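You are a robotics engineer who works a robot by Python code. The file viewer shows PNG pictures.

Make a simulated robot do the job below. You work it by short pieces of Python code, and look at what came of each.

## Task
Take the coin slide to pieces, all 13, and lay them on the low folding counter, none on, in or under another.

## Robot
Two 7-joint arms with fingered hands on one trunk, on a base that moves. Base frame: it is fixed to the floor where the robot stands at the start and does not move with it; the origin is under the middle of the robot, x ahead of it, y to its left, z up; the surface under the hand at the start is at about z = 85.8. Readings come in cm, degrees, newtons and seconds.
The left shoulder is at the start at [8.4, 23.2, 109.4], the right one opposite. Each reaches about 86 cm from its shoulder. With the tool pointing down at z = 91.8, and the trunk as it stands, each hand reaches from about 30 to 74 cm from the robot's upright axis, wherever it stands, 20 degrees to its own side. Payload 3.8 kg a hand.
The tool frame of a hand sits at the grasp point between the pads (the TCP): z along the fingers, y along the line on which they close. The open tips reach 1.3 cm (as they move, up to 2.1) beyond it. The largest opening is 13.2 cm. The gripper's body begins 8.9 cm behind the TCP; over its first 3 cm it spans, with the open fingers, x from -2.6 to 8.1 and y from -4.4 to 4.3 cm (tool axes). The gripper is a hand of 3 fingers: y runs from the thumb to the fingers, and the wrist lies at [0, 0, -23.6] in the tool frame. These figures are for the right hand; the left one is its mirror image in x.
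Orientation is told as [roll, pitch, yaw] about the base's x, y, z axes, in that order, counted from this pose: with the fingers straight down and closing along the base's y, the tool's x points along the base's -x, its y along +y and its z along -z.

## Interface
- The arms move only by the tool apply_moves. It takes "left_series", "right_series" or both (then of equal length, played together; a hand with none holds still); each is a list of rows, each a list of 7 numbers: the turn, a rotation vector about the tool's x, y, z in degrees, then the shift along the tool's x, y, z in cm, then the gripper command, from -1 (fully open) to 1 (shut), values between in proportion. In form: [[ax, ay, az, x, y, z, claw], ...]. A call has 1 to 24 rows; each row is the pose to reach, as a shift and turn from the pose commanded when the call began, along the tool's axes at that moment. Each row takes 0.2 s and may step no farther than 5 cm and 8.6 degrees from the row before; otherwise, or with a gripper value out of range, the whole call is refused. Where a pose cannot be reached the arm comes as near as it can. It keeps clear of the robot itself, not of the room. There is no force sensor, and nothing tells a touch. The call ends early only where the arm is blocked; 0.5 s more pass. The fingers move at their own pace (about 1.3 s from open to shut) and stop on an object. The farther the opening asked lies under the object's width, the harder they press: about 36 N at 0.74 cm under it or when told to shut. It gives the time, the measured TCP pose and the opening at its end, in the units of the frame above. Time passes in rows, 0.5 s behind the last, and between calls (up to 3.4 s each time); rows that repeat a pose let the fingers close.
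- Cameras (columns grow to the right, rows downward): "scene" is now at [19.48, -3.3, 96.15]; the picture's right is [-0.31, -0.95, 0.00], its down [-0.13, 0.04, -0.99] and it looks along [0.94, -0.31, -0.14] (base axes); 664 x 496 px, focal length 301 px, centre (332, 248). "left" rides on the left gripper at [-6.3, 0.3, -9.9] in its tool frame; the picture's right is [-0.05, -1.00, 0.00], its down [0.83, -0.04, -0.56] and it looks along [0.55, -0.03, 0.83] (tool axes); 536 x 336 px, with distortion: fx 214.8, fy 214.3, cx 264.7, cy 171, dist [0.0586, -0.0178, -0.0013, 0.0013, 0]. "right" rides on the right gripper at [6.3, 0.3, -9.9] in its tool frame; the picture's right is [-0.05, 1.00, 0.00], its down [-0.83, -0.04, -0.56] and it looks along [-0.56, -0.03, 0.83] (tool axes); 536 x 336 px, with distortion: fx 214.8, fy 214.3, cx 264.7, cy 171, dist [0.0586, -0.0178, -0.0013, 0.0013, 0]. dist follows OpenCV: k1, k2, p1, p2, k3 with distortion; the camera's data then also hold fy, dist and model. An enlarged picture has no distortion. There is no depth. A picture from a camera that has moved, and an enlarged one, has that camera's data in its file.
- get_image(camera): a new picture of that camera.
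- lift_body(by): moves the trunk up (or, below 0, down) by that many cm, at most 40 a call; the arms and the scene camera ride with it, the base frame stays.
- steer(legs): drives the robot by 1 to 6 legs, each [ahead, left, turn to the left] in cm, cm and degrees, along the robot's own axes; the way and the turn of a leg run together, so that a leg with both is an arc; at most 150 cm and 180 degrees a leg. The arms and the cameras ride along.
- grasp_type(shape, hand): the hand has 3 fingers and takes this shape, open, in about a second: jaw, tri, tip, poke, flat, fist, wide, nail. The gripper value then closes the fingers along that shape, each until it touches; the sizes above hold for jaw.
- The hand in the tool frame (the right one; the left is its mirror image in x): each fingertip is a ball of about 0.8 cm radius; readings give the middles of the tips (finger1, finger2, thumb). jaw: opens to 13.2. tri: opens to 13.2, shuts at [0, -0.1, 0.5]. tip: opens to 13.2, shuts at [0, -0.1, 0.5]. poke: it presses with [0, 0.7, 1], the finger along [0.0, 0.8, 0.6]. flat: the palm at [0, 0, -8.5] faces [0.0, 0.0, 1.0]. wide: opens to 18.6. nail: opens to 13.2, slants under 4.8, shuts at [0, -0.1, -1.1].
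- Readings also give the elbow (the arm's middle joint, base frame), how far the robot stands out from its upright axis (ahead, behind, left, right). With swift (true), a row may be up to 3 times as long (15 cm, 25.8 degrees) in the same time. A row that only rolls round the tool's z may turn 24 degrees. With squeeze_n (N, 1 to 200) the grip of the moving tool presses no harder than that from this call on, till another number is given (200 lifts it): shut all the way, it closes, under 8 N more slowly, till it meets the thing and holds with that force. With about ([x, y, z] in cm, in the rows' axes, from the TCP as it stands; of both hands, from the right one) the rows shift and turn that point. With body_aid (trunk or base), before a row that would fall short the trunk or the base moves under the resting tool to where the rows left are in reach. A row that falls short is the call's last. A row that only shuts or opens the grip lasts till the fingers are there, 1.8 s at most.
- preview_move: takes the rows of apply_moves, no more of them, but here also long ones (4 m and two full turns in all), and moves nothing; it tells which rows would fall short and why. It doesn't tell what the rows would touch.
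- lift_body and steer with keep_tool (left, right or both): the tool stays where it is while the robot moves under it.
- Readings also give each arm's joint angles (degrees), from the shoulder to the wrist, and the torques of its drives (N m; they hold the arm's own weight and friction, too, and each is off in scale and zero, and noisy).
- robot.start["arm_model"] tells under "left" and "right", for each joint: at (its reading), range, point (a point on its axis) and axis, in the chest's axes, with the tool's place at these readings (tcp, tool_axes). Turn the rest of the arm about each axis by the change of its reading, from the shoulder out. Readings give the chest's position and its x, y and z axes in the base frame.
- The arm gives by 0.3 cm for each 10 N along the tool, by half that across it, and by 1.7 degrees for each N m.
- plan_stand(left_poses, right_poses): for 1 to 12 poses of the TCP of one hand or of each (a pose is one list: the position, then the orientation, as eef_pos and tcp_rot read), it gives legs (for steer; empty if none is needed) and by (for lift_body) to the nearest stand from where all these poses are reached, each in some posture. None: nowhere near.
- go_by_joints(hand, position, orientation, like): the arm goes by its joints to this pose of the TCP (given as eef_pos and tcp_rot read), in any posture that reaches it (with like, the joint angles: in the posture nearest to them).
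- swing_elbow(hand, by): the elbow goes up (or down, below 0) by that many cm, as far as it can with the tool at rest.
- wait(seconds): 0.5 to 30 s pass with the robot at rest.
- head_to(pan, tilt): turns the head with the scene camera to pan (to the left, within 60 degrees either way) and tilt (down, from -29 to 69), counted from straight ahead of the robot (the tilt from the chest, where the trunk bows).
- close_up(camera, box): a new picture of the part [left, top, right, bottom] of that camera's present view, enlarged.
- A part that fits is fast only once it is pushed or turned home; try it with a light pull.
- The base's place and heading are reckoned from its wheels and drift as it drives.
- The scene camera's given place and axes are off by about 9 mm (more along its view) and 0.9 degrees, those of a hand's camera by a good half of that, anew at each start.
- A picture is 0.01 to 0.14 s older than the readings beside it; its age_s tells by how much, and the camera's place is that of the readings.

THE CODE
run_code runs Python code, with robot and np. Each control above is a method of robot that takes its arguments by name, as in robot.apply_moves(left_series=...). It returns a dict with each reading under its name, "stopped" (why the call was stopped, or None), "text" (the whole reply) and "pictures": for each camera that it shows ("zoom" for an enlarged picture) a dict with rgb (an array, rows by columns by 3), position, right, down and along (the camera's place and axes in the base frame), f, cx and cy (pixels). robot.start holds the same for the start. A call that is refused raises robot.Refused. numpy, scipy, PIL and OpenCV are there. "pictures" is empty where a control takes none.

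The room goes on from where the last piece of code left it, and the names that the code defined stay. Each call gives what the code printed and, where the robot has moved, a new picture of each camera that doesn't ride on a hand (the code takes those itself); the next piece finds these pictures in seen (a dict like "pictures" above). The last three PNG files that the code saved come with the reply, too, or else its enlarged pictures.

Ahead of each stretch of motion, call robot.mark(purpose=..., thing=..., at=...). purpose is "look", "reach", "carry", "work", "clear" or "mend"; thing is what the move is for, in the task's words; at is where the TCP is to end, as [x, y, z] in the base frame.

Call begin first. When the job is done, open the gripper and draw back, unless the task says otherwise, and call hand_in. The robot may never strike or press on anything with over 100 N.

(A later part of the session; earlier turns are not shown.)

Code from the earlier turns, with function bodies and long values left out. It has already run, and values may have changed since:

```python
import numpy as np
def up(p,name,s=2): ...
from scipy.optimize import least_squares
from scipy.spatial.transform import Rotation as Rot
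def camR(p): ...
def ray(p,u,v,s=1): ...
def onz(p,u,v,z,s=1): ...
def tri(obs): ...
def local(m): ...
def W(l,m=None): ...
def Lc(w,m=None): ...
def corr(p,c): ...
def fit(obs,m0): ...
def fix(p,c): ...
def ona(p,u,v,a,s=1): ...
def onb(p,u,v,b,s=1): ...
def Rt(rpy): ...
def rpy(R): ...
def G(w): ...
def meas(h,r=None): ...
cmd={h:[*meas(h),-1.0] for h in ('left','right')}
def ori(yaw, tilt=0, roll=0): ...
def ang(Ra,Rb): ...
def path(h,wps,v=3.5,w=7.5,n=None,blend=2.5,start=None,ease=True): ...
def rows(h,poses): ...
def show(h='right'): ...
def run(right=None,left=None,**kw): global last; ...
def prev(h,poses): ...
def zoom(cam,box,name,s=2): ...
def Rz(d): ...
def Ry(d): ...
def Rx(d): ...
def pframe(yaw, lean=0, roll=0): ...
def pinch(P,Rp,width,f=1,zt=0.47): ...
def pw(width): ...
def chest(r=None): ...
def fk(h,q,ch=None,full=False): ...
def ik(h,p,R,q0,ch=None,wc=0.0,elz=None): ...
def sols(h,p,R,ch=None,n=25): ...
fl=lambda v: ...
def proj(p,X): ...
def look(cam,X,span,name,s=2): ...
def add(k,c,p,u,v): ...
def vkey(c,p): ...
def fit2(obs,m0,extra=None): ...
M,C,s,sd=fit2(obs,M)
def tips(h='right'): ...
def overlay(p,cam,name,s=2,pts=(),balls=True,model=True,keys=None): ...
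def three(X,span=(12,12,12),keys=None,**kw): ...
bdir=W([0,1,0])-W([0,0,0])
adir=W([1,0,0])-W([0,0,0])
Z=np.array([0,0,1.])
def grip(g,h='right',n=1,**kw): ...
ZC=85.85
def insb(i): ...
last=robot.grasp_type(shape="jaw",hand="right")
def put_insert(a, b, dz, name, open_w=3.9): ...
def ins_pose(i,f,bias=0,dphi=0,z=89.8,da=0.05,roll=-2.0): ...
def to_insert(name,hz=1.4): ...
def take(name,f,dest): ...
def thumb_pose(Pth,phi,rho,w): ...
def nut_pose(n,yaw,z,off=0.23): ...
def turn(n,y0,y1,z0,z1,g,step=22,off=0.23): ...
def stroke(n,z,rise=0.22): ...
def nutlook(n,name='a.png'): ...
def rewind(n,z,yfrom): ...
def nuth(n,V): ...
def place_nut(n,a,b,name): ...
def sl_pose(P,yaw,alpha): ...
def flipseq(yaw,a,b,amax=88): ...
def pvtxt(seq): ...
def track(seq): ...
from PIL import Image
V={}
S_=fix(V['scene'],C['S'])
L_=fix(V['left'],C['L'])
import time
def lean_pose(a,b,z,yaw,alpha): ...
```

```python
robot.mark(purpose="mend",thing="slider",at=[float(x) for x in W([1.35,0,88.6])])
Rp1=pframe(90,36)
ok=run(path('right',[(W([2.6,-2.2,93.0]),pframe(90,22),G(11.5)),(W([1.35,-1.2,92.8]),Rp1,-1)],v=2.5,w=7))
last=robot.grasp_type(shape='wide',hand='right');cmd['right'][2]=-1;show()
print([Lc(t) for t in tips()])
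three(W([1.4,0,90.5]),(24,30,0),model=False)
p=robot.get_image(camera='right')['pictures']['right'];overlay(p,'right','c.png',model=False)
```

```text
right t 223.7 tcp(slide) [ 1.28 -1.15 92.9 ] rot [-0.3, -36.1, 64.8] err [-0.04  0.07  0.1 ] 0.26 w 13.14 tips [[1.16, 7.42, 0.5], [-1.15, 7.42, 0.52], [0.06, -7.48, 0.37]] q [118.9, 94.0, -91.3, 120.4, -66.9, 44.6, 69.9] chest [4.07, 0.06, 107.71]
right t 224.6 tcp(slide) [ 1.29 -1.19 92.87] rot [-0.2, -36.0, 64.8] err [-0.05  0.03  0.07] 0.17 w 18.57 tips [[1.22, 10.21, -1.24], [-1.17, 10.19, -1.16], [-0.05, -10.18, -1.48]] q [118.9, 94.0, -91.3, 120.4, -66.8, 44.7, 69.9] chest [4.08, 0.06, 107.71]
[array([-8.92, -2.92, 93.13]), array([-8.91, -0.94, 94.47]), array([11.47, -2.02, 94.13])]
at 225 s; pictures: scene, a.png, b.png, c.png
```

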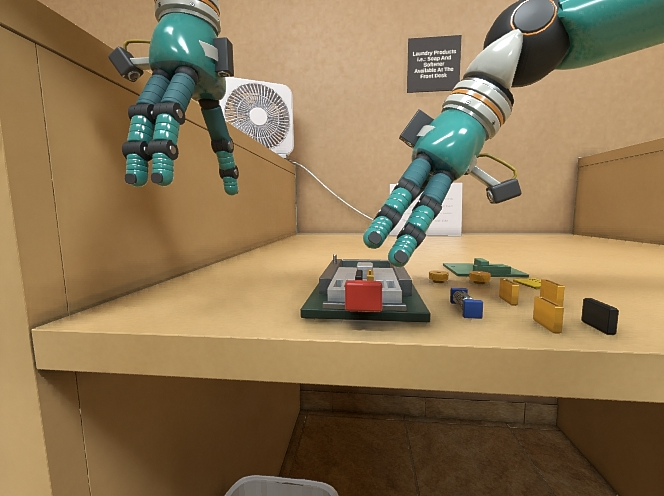

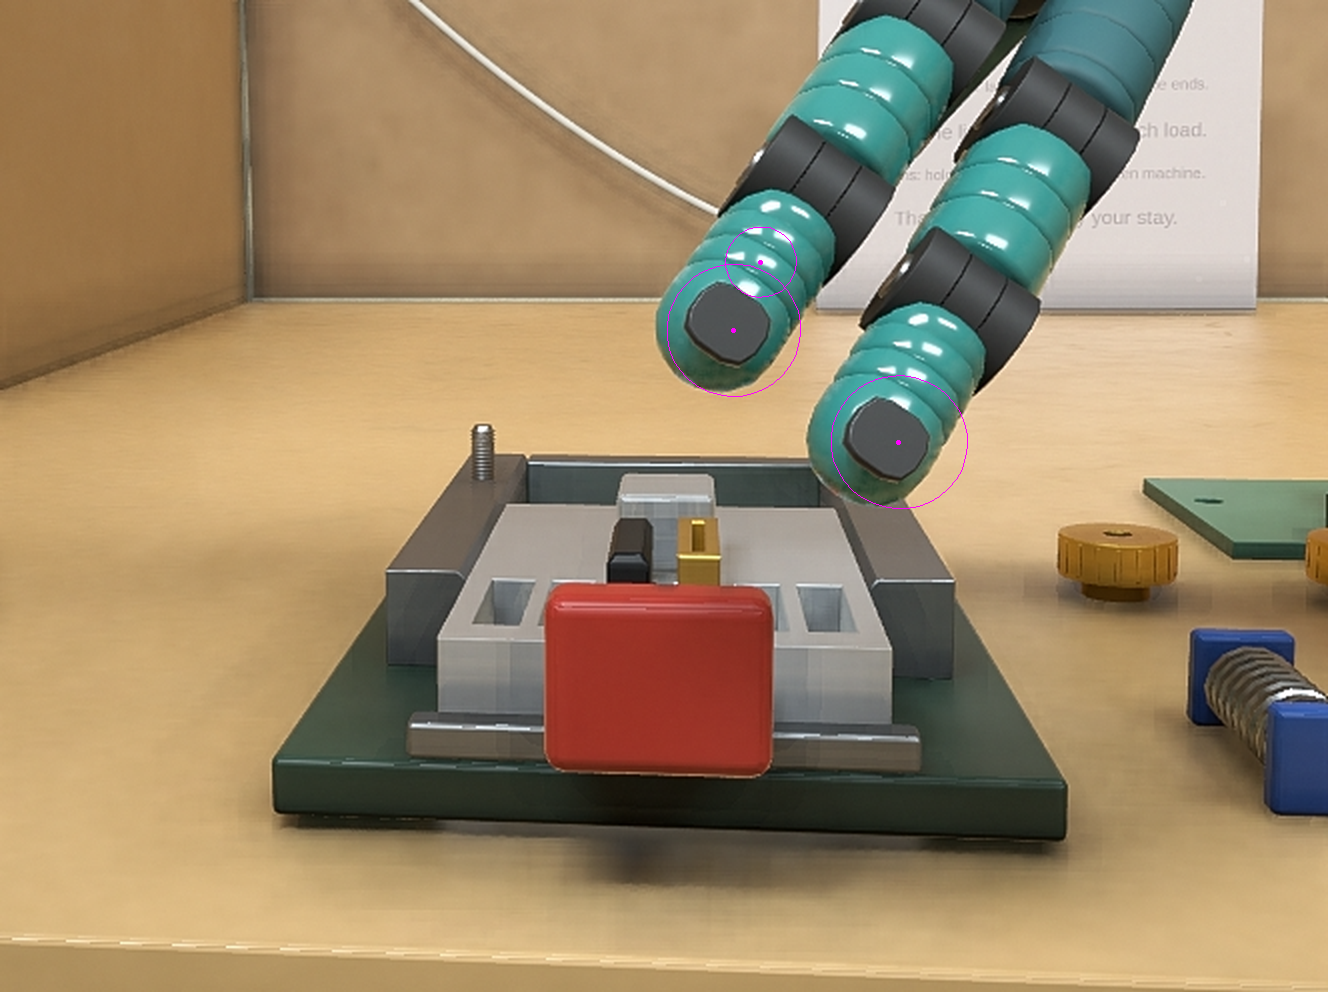

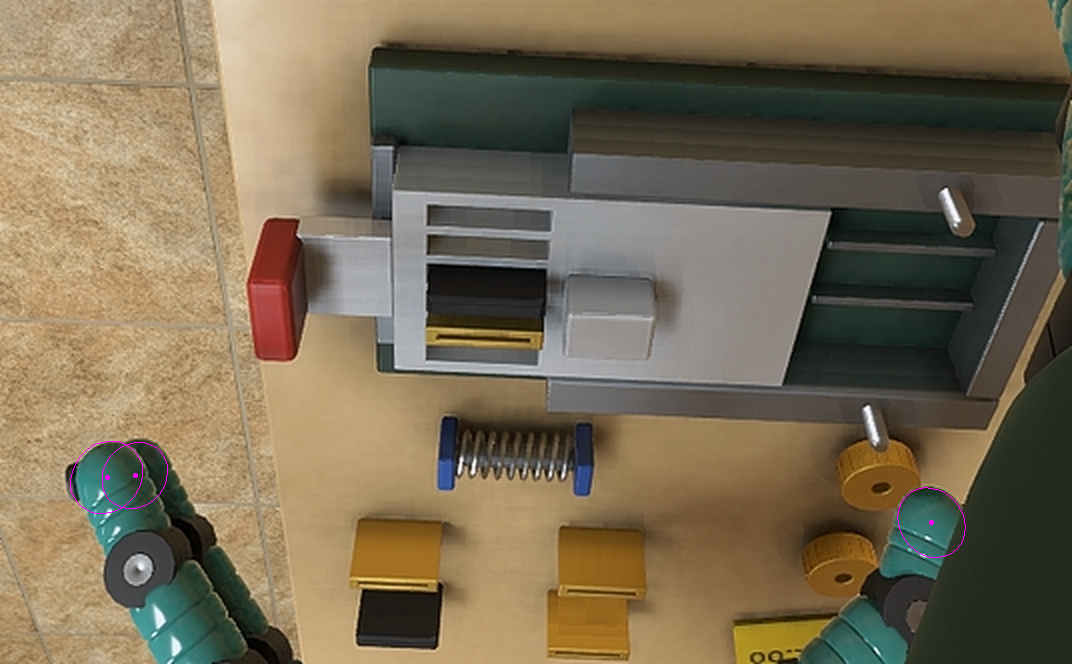

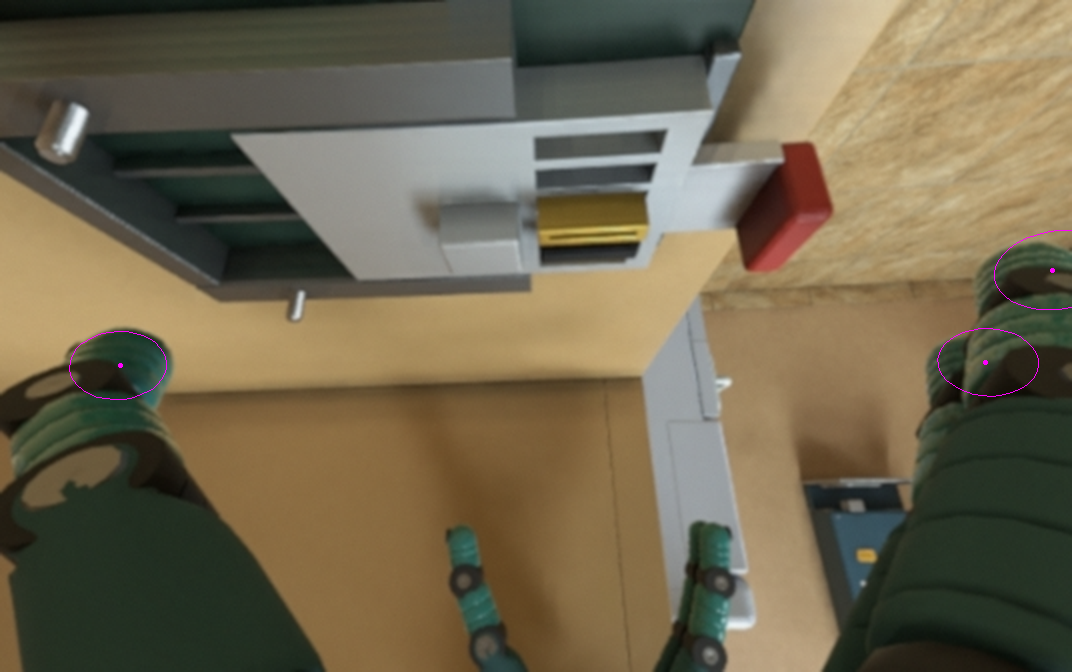

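```python
def GW(w): return float(np.clip(1-2*w/18.6,-1,1))
def wide_pose(Pf,Pt,Rp,tf,tt):
    """Pf: target of the fingers' middle, Pt: a point on the thumb's line (base frame); tf,tt: the same in tool axes"""
    u=Rp@(np.array(tf)-np.array(tt));u/=np.linalg.norm(u);v=Pf-Pt;v=v/np.linalg.norm(v)
    ax=np.cross(u,v);Rr=Rot.from_rotvec(ax/np.linalg.norm(ax)*np.arcsin(np.linalg.norm(ax))).as_matrix()@Rp
    mid=(Pf+Pt)/2
    return mid-Rr@((np.array(tf)+np.array(tt))/2),Rr
Pf=W([-6.2-0.78,-0.12,89.15]);Pt=W([8.93+0.85,-0.05,88.25])
pw,Rw=wide_pose(Pf,Pt,Rp1,[0,8.35,0.05],[0,-8.42,-0.13])
print(Lc(pw))
ok=run(path('right',[(pw+np.array([0,0,2.6]),Rw,GW(16.8)),(pw+np.array([0,0,0.5]),Rw,GW(16.2))],v=1.5,w=5))
print([Lc(t) for t in tips()])
three(W([1.4,0,89]),(14,26,0),model=False)
p=robot.get_image(camera='right')['pictures']['right'];overlay(p,'right','c.png',model=False)
```

```text
[ 1.36 -0.06 88.67]
right t 226.1 tcp(slide) [ 1.25  0.08 89.19] rot [4.5, -36.0, 62.5] err [-0.04  0.18  0.02] 0.13 w 16.07 tips [[1.23, 8.45, -0.24], [-1.17, 8.37, -0.08], [0.02, -8.35, -0.25]] q [114.2, 89.9, -92.1, 117.1, -64.7, 41.9, 67.0] chest [4.05, 0.06, 107.72]
[array([-7.21, -1.13, 89.2 ]), array([-7.06,  0.91, 90.47]), array([ 9.6 , -0.01, 88.85])]
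at 226 s; pictures: scene, a.png, b.png, c.png
```

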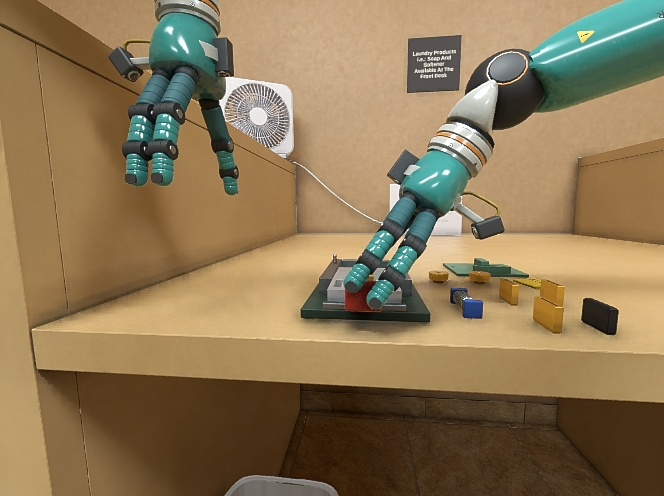

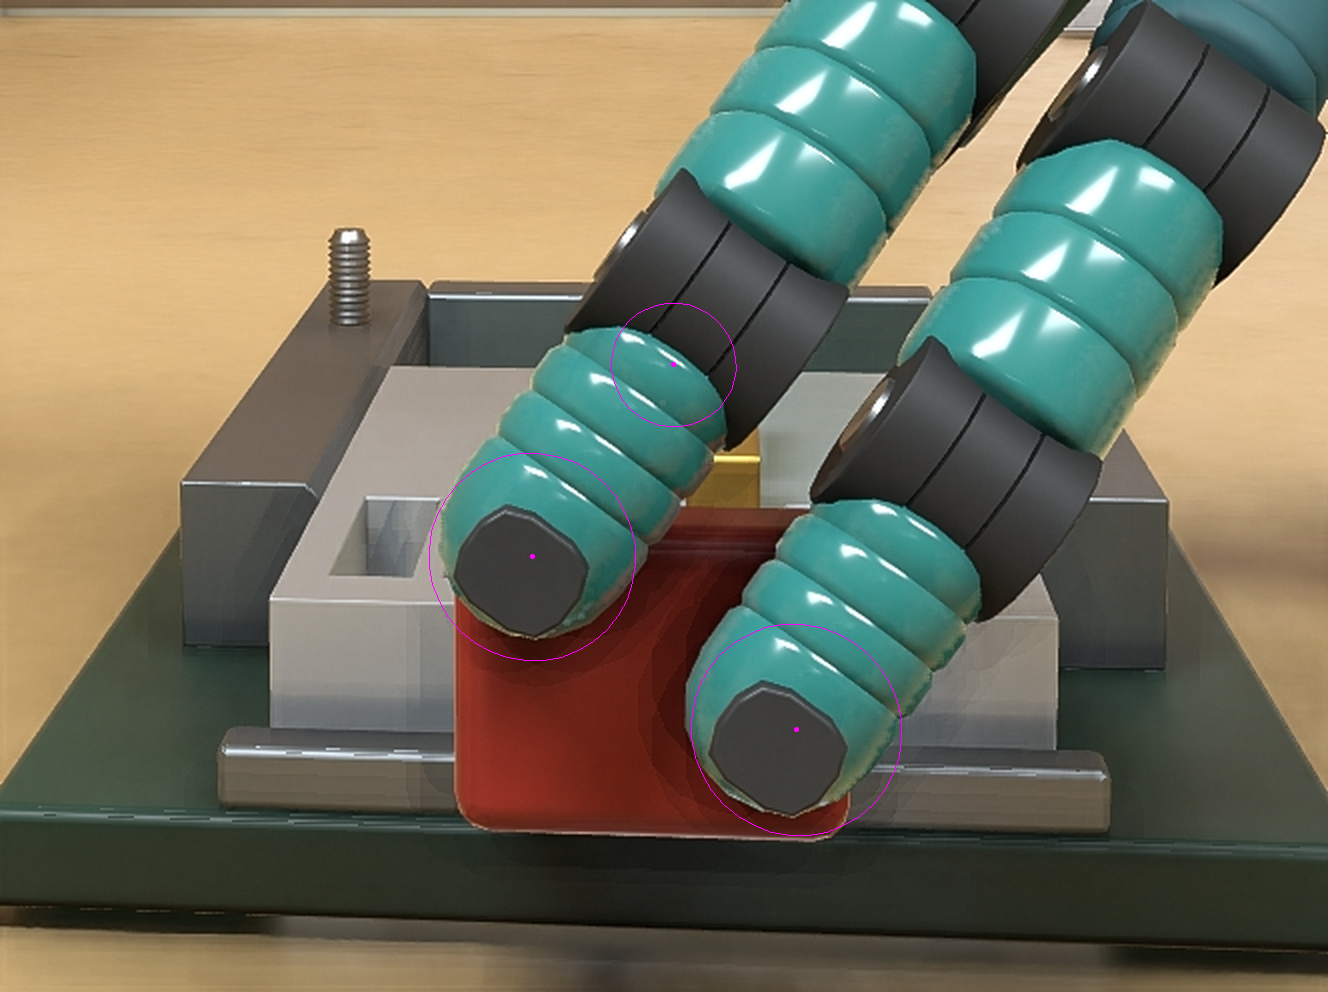

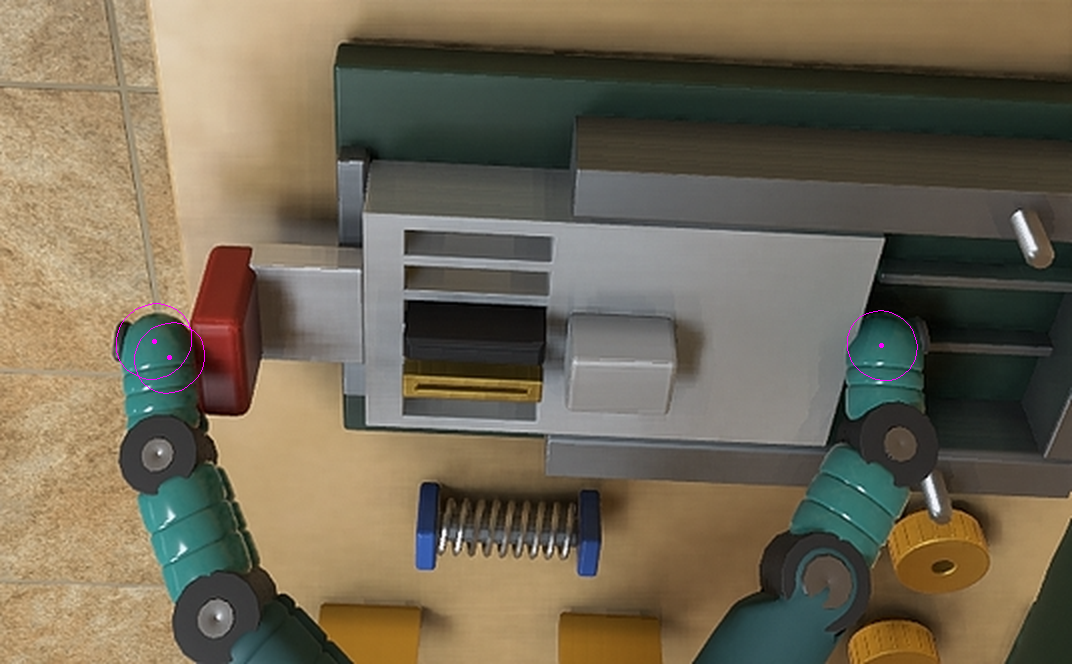

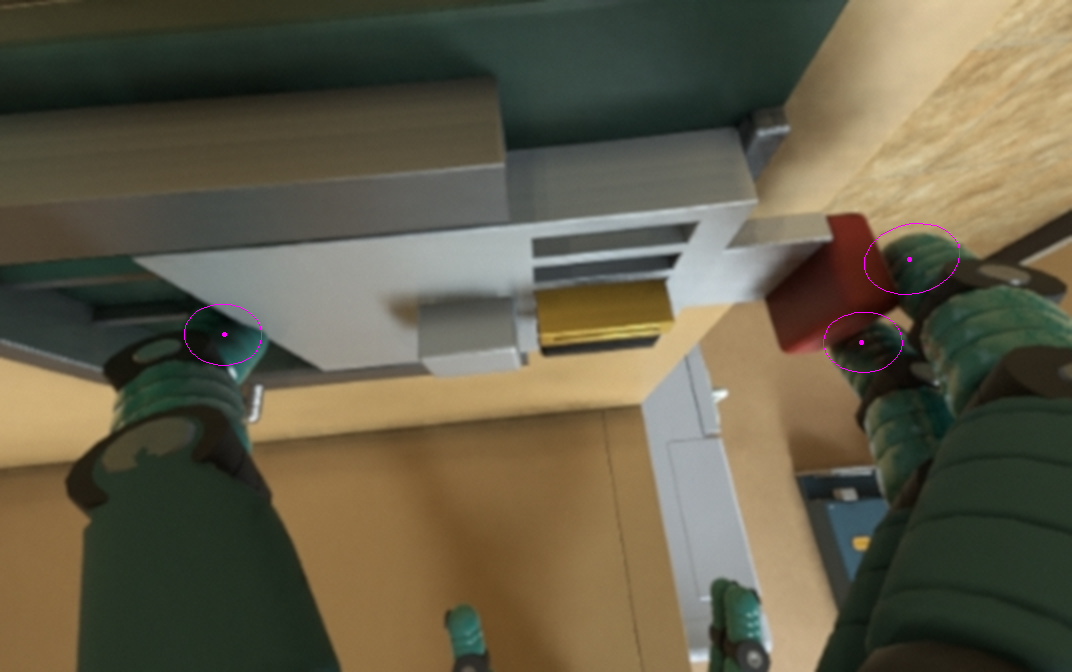

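```python
pw2=W([1.45,0.02,88.5])
ok=run([[cmd['right'][0]+0.08*adir,Rw,GW(16.7)],[W([1.45,0,88.95]),Rw,GW(16.7)],[W([1.45,0.02,88.62]),Rw,GW(16.7)],[pw2,Rw,GW(16.7)]])
print([Lc(t) for t in tips()])
three(W([1.4,0,89]),(14,26,0),model=False)
```

```text
right t 227.4 tcp(slide) [ 1.47 -0.   88.57] rot [4.5, -36.0, 62.5] err [ 0.01 -0.03  0.07] 0.13 w 16.82 tips [[1.22, 9.12, -0.58], [-1.21, 9.1, -0.54], [-0.05, -9.27, -0.75]] q [113.5, 89.4, -92.4, 116.8, -65.3, 41.0, 66.8] chest [4.07, 0.06, 107.71]
[array([-7.64, -1.41, 88.9 ]), array([-7.55,  0.58, 90.29]), array([10.76, -0.32, 88.62])]
at 227 s; pictures: scene, a.png, b.png
```

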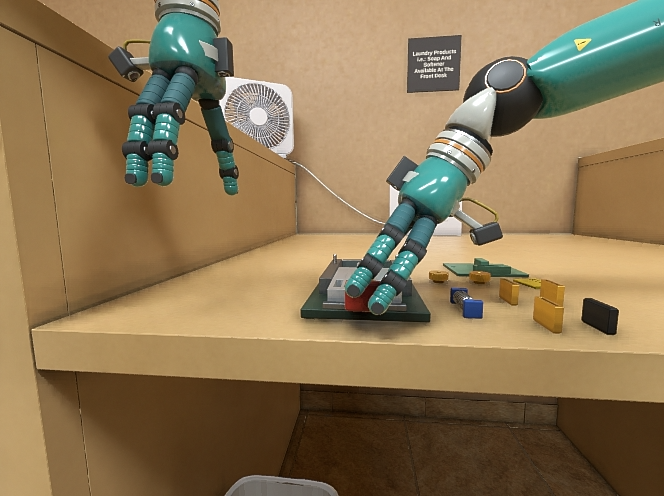

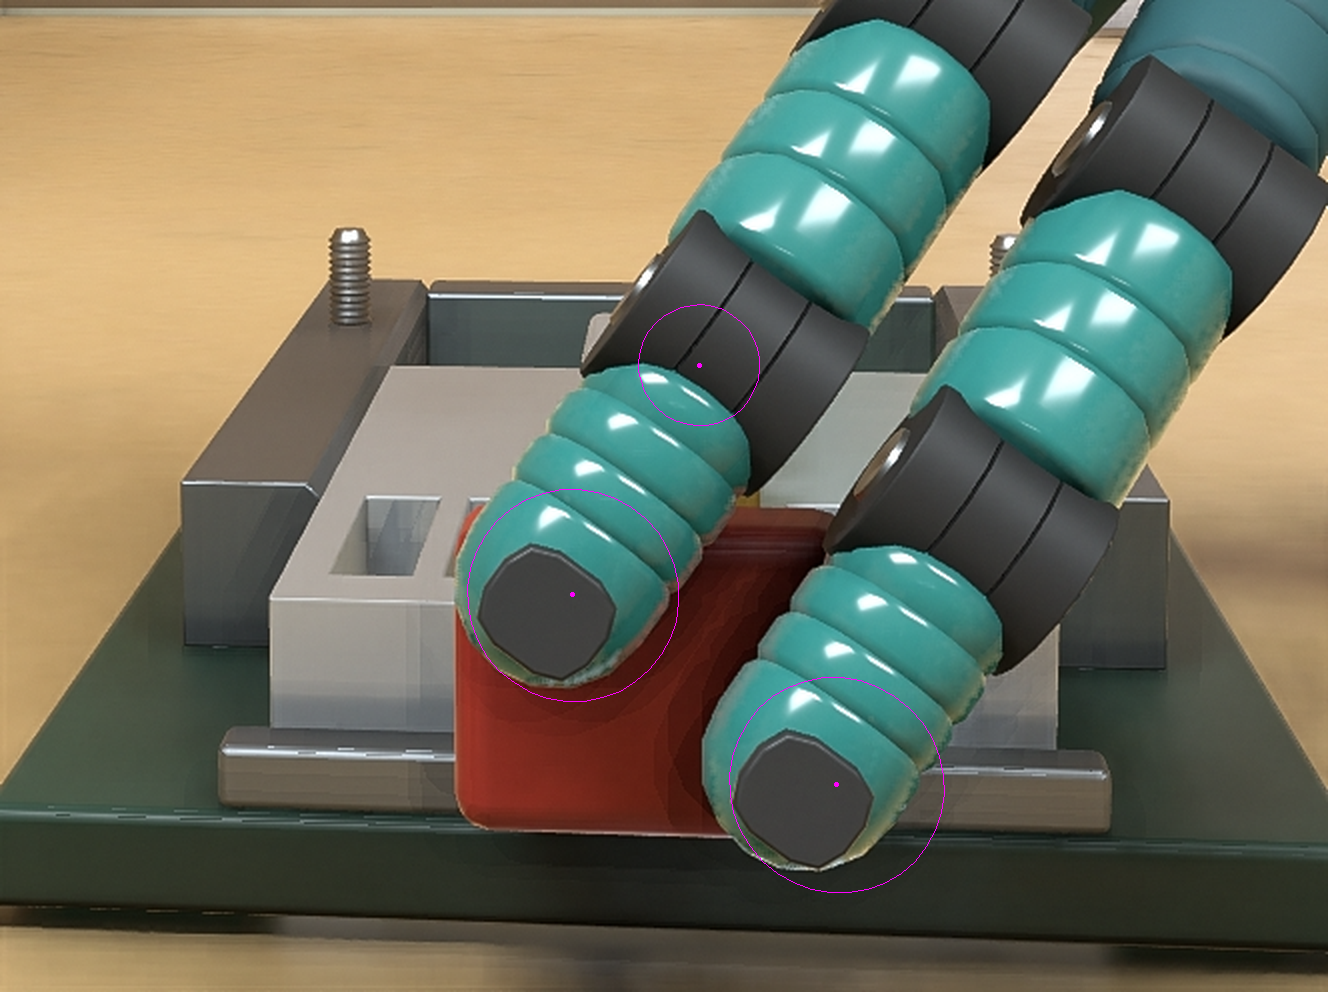

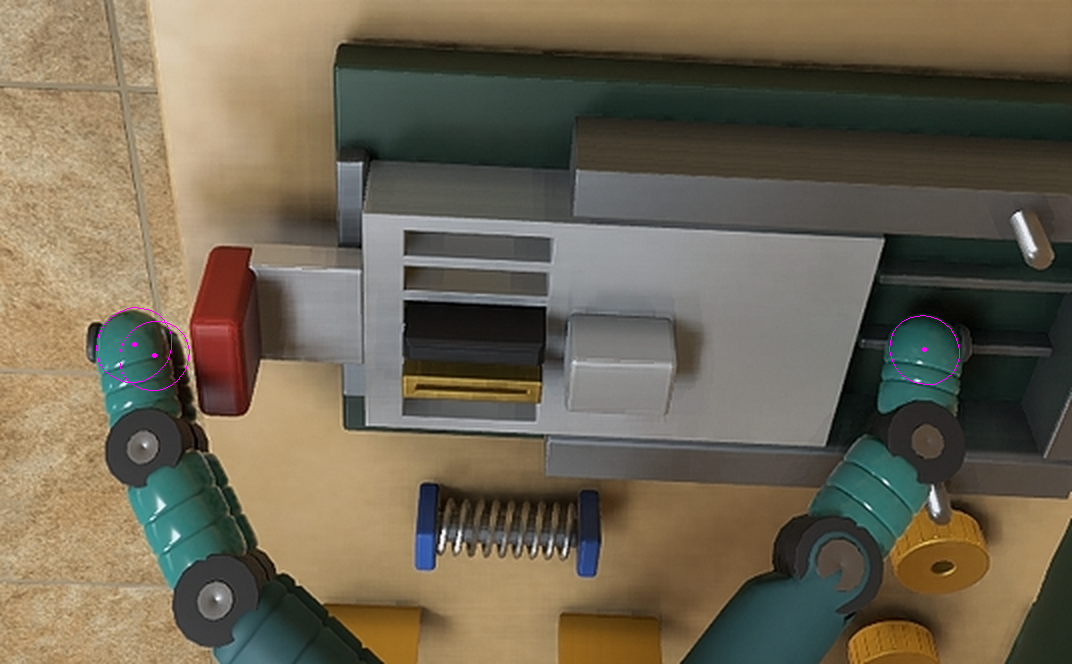

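```python
pw2=W([1.43,0.1,88.42])
tq0=np.array(last['right_joint torques'])
ok=run([[pw2,Rw,GW(15.8)],[pw2,Rw,GW(14.5)],[pw2,Rw,GW(13.5)],[pw2,Rw,GW(13.5)]],squeeze_n=25)
print([Lc(t) for t in tips()],last['right_joint torques'])
three(W([1.4,0,89]),(14,26,0),model=False)
```

```text
right t 228.7 tcp(slide) [ 1.44  0.04 88.53] rot [4.2, -36.0, 62.5] err [-0.02 -0.06  0.11] 0.33 w 15.78 tips [[1.11, 8.23, -0.18], [-1.27, 8.33, -0.2], [-0.03, -8.32, -0.1]] q [113.5, 89.3, -92.5, 117.0, -65.7, 40.8, 67.2] chest [4.05, 0.06, 107.72]
[array([-6.8 , -1.01, 88.51]), array([-6.83,  0.9 , 89.93]), array([ 9.75,  0.05, 88.14])] [13.86, 2.82, 8.17, -0.79, -0.11, -0.71, 0.22]
at 229 s; pictures: scene, a.png, b.png
```

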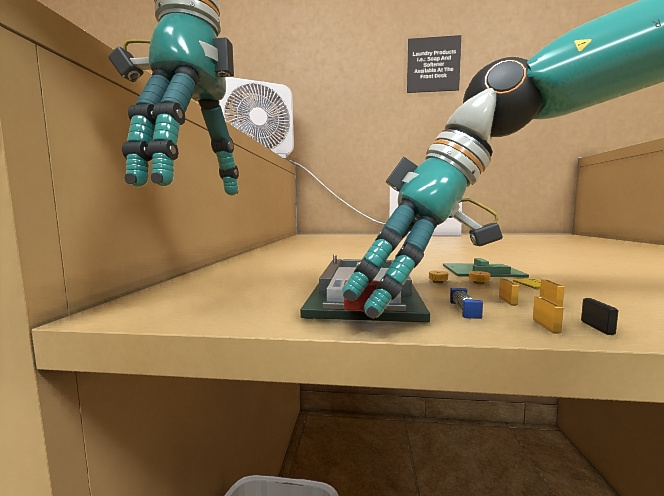

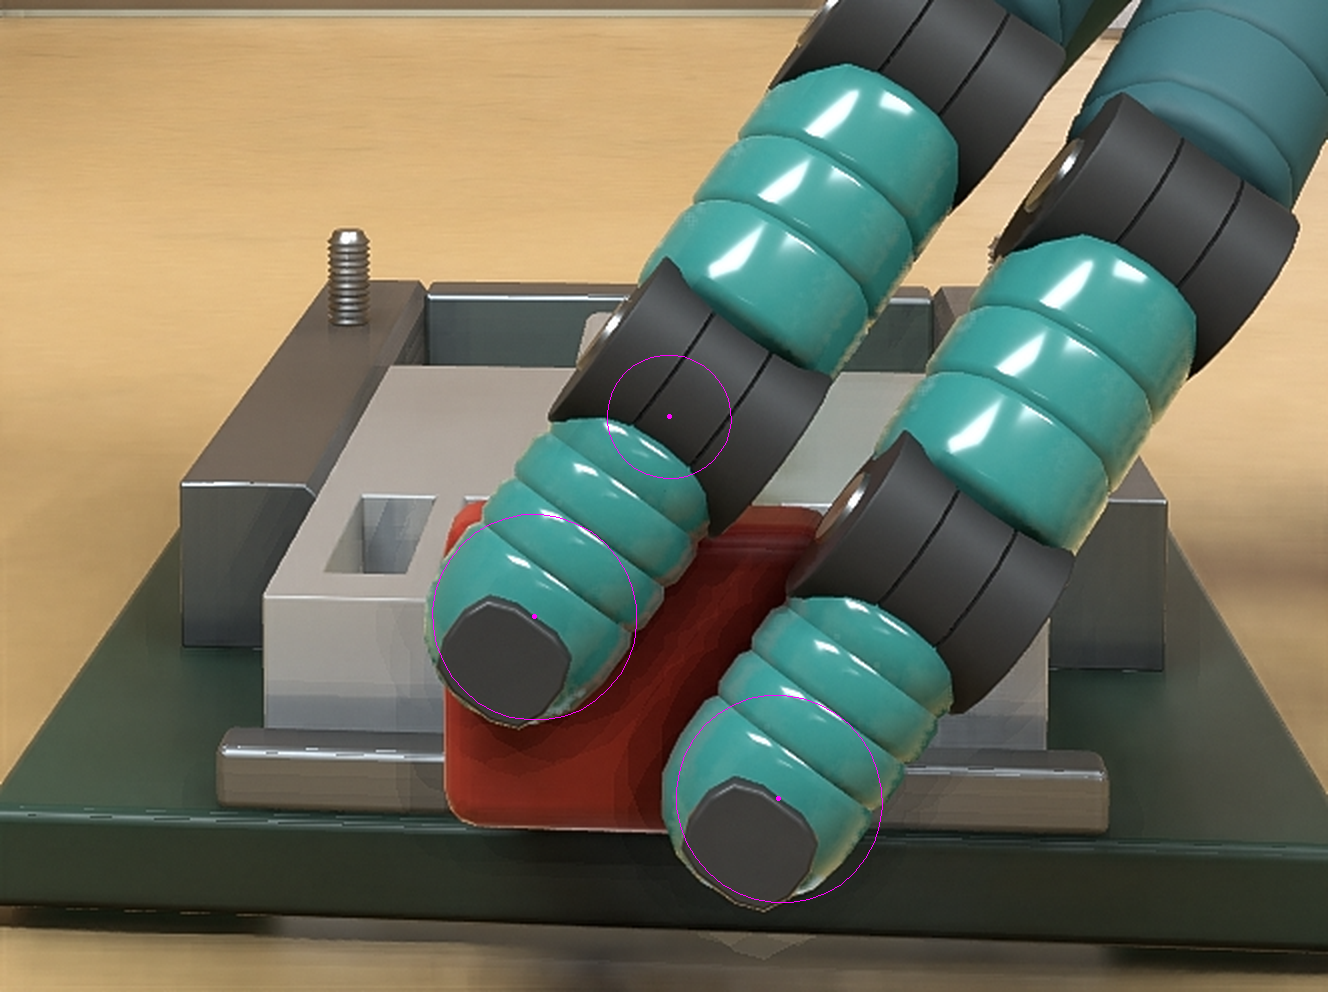

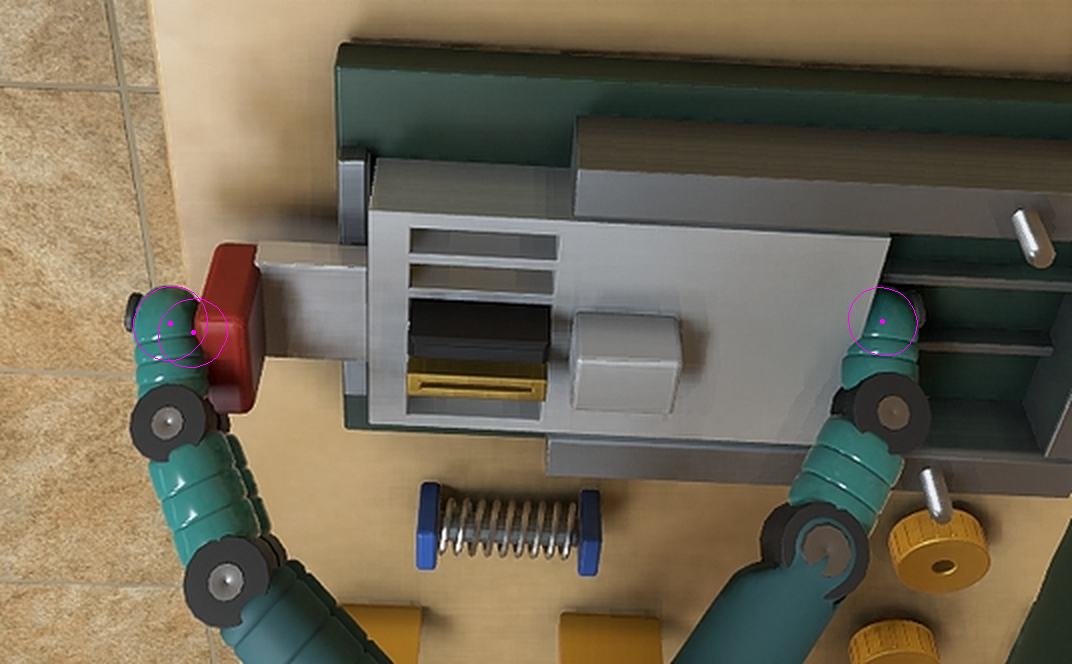

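```python
gp,gR=meas('right')   # measured grasp pose while the slider lies in the base
g_cmd=[cmd['right'][0].copy(),cmd['right'][1].copy()]
robot.mark(purpose="carry",thing="slider",at=[float(x) for x in W([6,-39,89.5])])
gg=cmd['right'][2]
ok=run(path('right',[(pw2+np.array([0,0,4.0]),Rw,gg)],v=1.1))
print([Lc(t) for t in tips()],last['right_joint torques'])
Vv=three(W([1.4,0,91]),(18,26,0),model=False)
p=robot.get_image(camera='right')['pictures']['right'];overlay(p,'right','c.png',model=False)
```

```text
right t 230.2 tcp(slide) [ 1.46  0.27 92.42] rot [4.7, -36.0, 62.4] err [0.1  0.14 0.  ] 0.25 w 15.62 tips [[1.11, 8.23, -0.18], [-1.2, 8.31, -0.16], [-0.03, -8.32, -0.1]] q [116.7, 90.7, -89.2, 116.4, -62.4, 46.4, 68.0] chest [4.1, 0.05, 107.71]
[array([-6.78, -0.81, 92.46]), array([-6.78,  1.07, 93.81]), array([ 9.77,  0.31, 91.97])] [16.13, 2.07, 11.11, -1.53, 0.32, -1.04, 0.11]
at 230 s; pictures: scene, a.png, b.png, c.png
```

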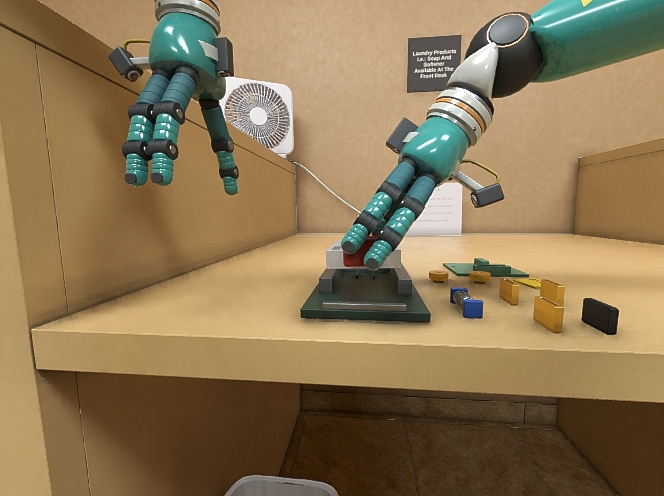

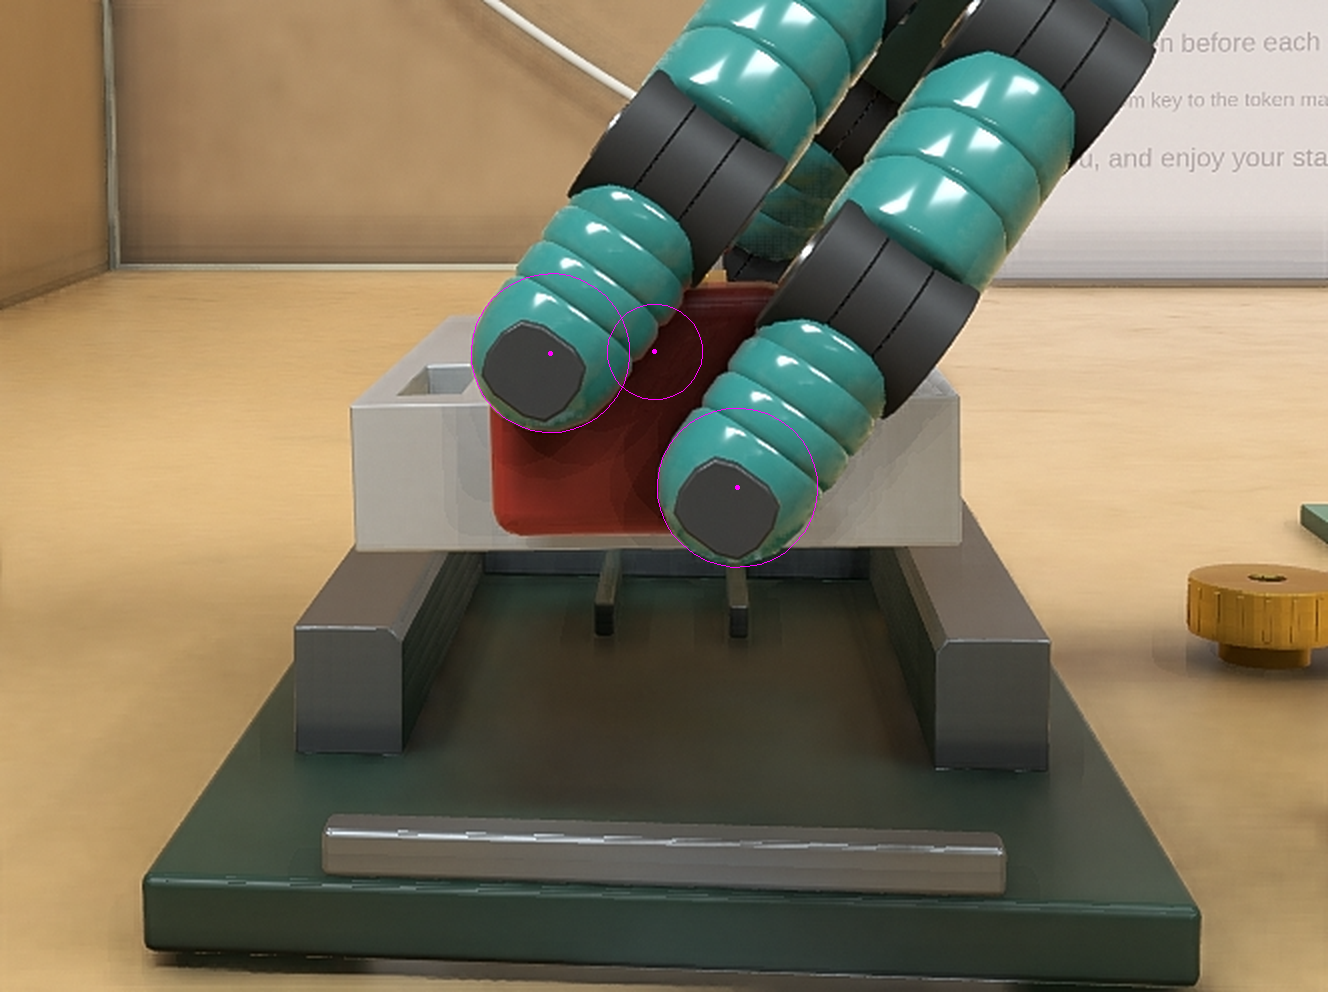

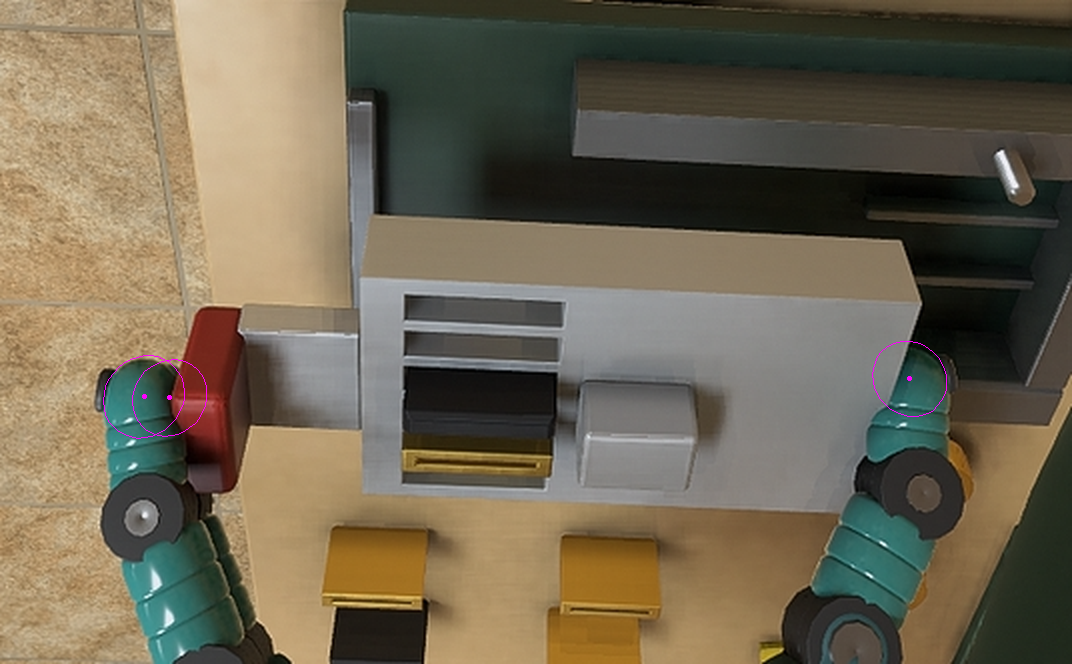

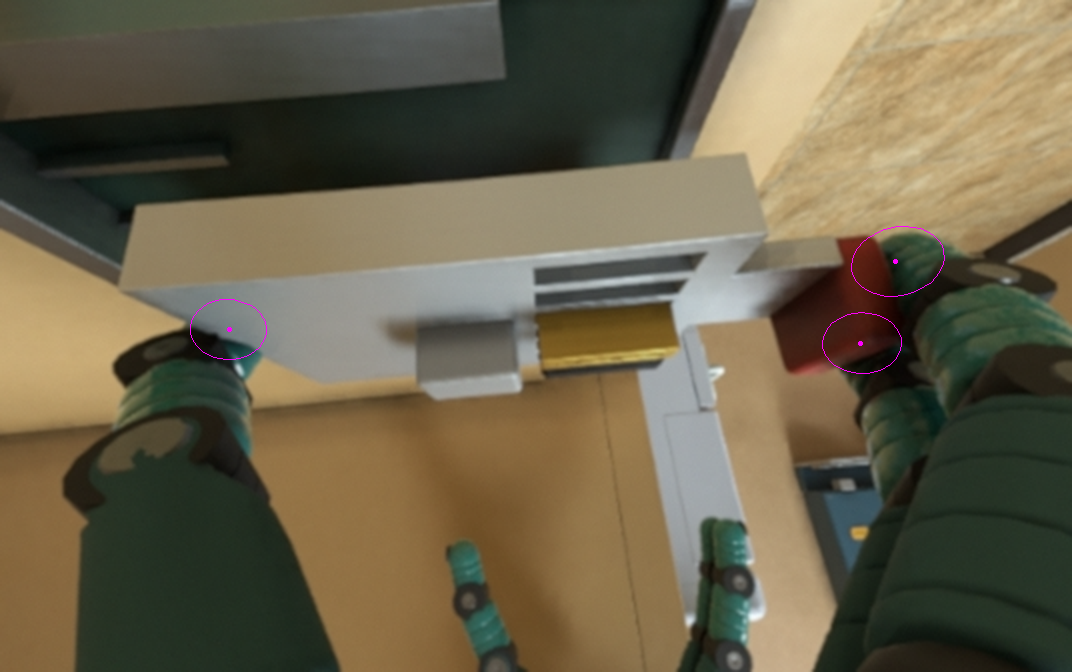

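```python
A_=np.column_stack([adir,bdir,Z])
SO=np.array([1.4,0,87.98])   # slider's own origin in its old coordinates
def sc(a,b,top,th=1.86,w=7.16): return np.array([a,b*w/2,88.91-(0 if top else th)])-SO
FA,RA=-2.6,8.93
def fit_slider(obs,p0,R0s,free_dims=False):
    def res(x):
        Rr=Rot.from_rotvec(np.radians(x[3:6])).as_matrix()@R0s;e=[]
        th,w=(1.86+x[6],7.16+x[7]) if free_dims else (1.86,7.16)
        for q,s,pts in obs:
            for k,uv in pts:
                l=sc(*k,th,w) if isinstance(k,tuple) else np.array(k)-SO
                X=p0+x[:3]+Rr@l;d=np.linalg.norm(X-q['position'])
                e+=list((((proj(q,X)+0.5)*s-0.5)-uv)/s/q['f']*d)
        return np.r_[e,x[6:]*0.01]
    s=least_squares(res,np.zeros(8));x=s.x
    print('rms',np.sqrt(np.mean(s.fun**2)).round(3),'max',np.abs(s.fun).max().round(2),'dims',x[6:])
    return p0+x[:3],Rot.from_rotvec(np.radians(x[3:6])).as_matrix()@R0s
obs=[(fix(Vv['scene'],C['S']),2,[((FA,1,1),(351,406)),((FA,-1,1),(960,398)),((FA,1,0),(356,549)),((FA,-1,0),(962,545)),((RA,1,1),(450,315))]),
     (fix(Vv['left'],C['L']),2,[((FA,1,1),(360,277)),((RA,1,1),(921,303)),((FA,1,0),(371,216)),((RA,1,0),(902,240)),((FA,-1,1),(363,493))]),
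     (fix(p,C['R']),2,[((FA,-1,1),(766,236)),((RA,-1,1),(119,289)),((FA,-1,0),(746,154)),((RA,-1,0),(136,206)),((RA,1,1),(325,382))])]
ps,Rs=fit_slider(obs,W([1.5,0.2,91.9]),A_,True)
print(Lc(ps),np.degrees(Rot.from_matrix(A_.T@Rs).as_rotvec()))
hp,hR=meas('right')
IH=(hR.T@(ps-hp),hR.T@Rs)
print(IH[0])
def hand_for(ps_,Rs_,ih=None):
    ih=ih or IH;R=Rs_@ih[1].T;return ps_-R@ih[0],R
def srot(th,yaw=0): return Rz(yaw)@A_@Rx(-th)    # th>0: the top turns to the left
print(A_.T@srot(90)@np.array([0,0,1]))
```

```text
rms 0.055 max 0.2 dims [-0.12 -0.03]
[ 1.5   0.12 91.83] [-1.46  0.32 -0.08]
[ 0.46 -0.08  0.38]
[-0.  1.  0.]
at 230 s; pictures: none, as the robot has not moved
```

```python
A0,B0=6.0,-40.0
def SP(a,b,z,th,g=None,yaw=0):
    p_,R_=hand_for(W([a,b,z]),srot(th,yaw));return (p_,R_,gg if g is None else g)
wps=[SP(2.5,-7,94.5,14),SP(5,-31,94.2,76),SP(A0,B0,92.0,90),SP(A0,B0,ZC+3.58+0.6,90)]
seq=path('right',wps,v=3.2,w=6.5,blend=3)
print(len(seq),pvtxt([list(w) for w in wps]))
for o in track([list(w) for w in wps]): print(np.round(o[0]),round(o[1]),round(o[2],2))
robot.mark(purpose="look",thing="free part of the counter",at=[float(x) for x in cmd['right'][0]])
last=robot.head_to(pan=-52,tilt=10)
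robot.mark(purpose="carry",thing="slider",at=[float(x) for x in wps[-1][0]])
ok=run(seq)
Vv=three(W([A0,B0,89.5]),(26,26,0),model=False)
p=robot.get_image(camera='right')['pictures']['right'];overlay(p,'right','c.png',model=False)
```

```text
18 every row is in reach
[122.  95. -88. 114. -62.  66.  67.] 30 0.0
[ 144.   89. -124.  109.  -85.  108.   67.] 7 0.01
[ 139.   93. -130.  108.  -99.  110.   63.] 5 0.01
[ 135.   92. -129.  108. -100.  108.   65.] 7 0.0
right t 235.5 tcp(slide) [  5.91 -39.46  89.78] rot [1.2, 52.5, 62.4] err [-0.06 -0.03 -0.12] 0.27 w 15.58 tips [[1.19, 8.38, -0.07], [-1.2, 8.31, -0.16], [-0.05, -8.22, -0.22]] q [123.0, 94.0, -112.9, 108.8, -102.5, 113.1, 63.9] chest [4.2, 0.02, 107.49]
at 236 s; pictures: scene, a.png, b.png, c.png
```

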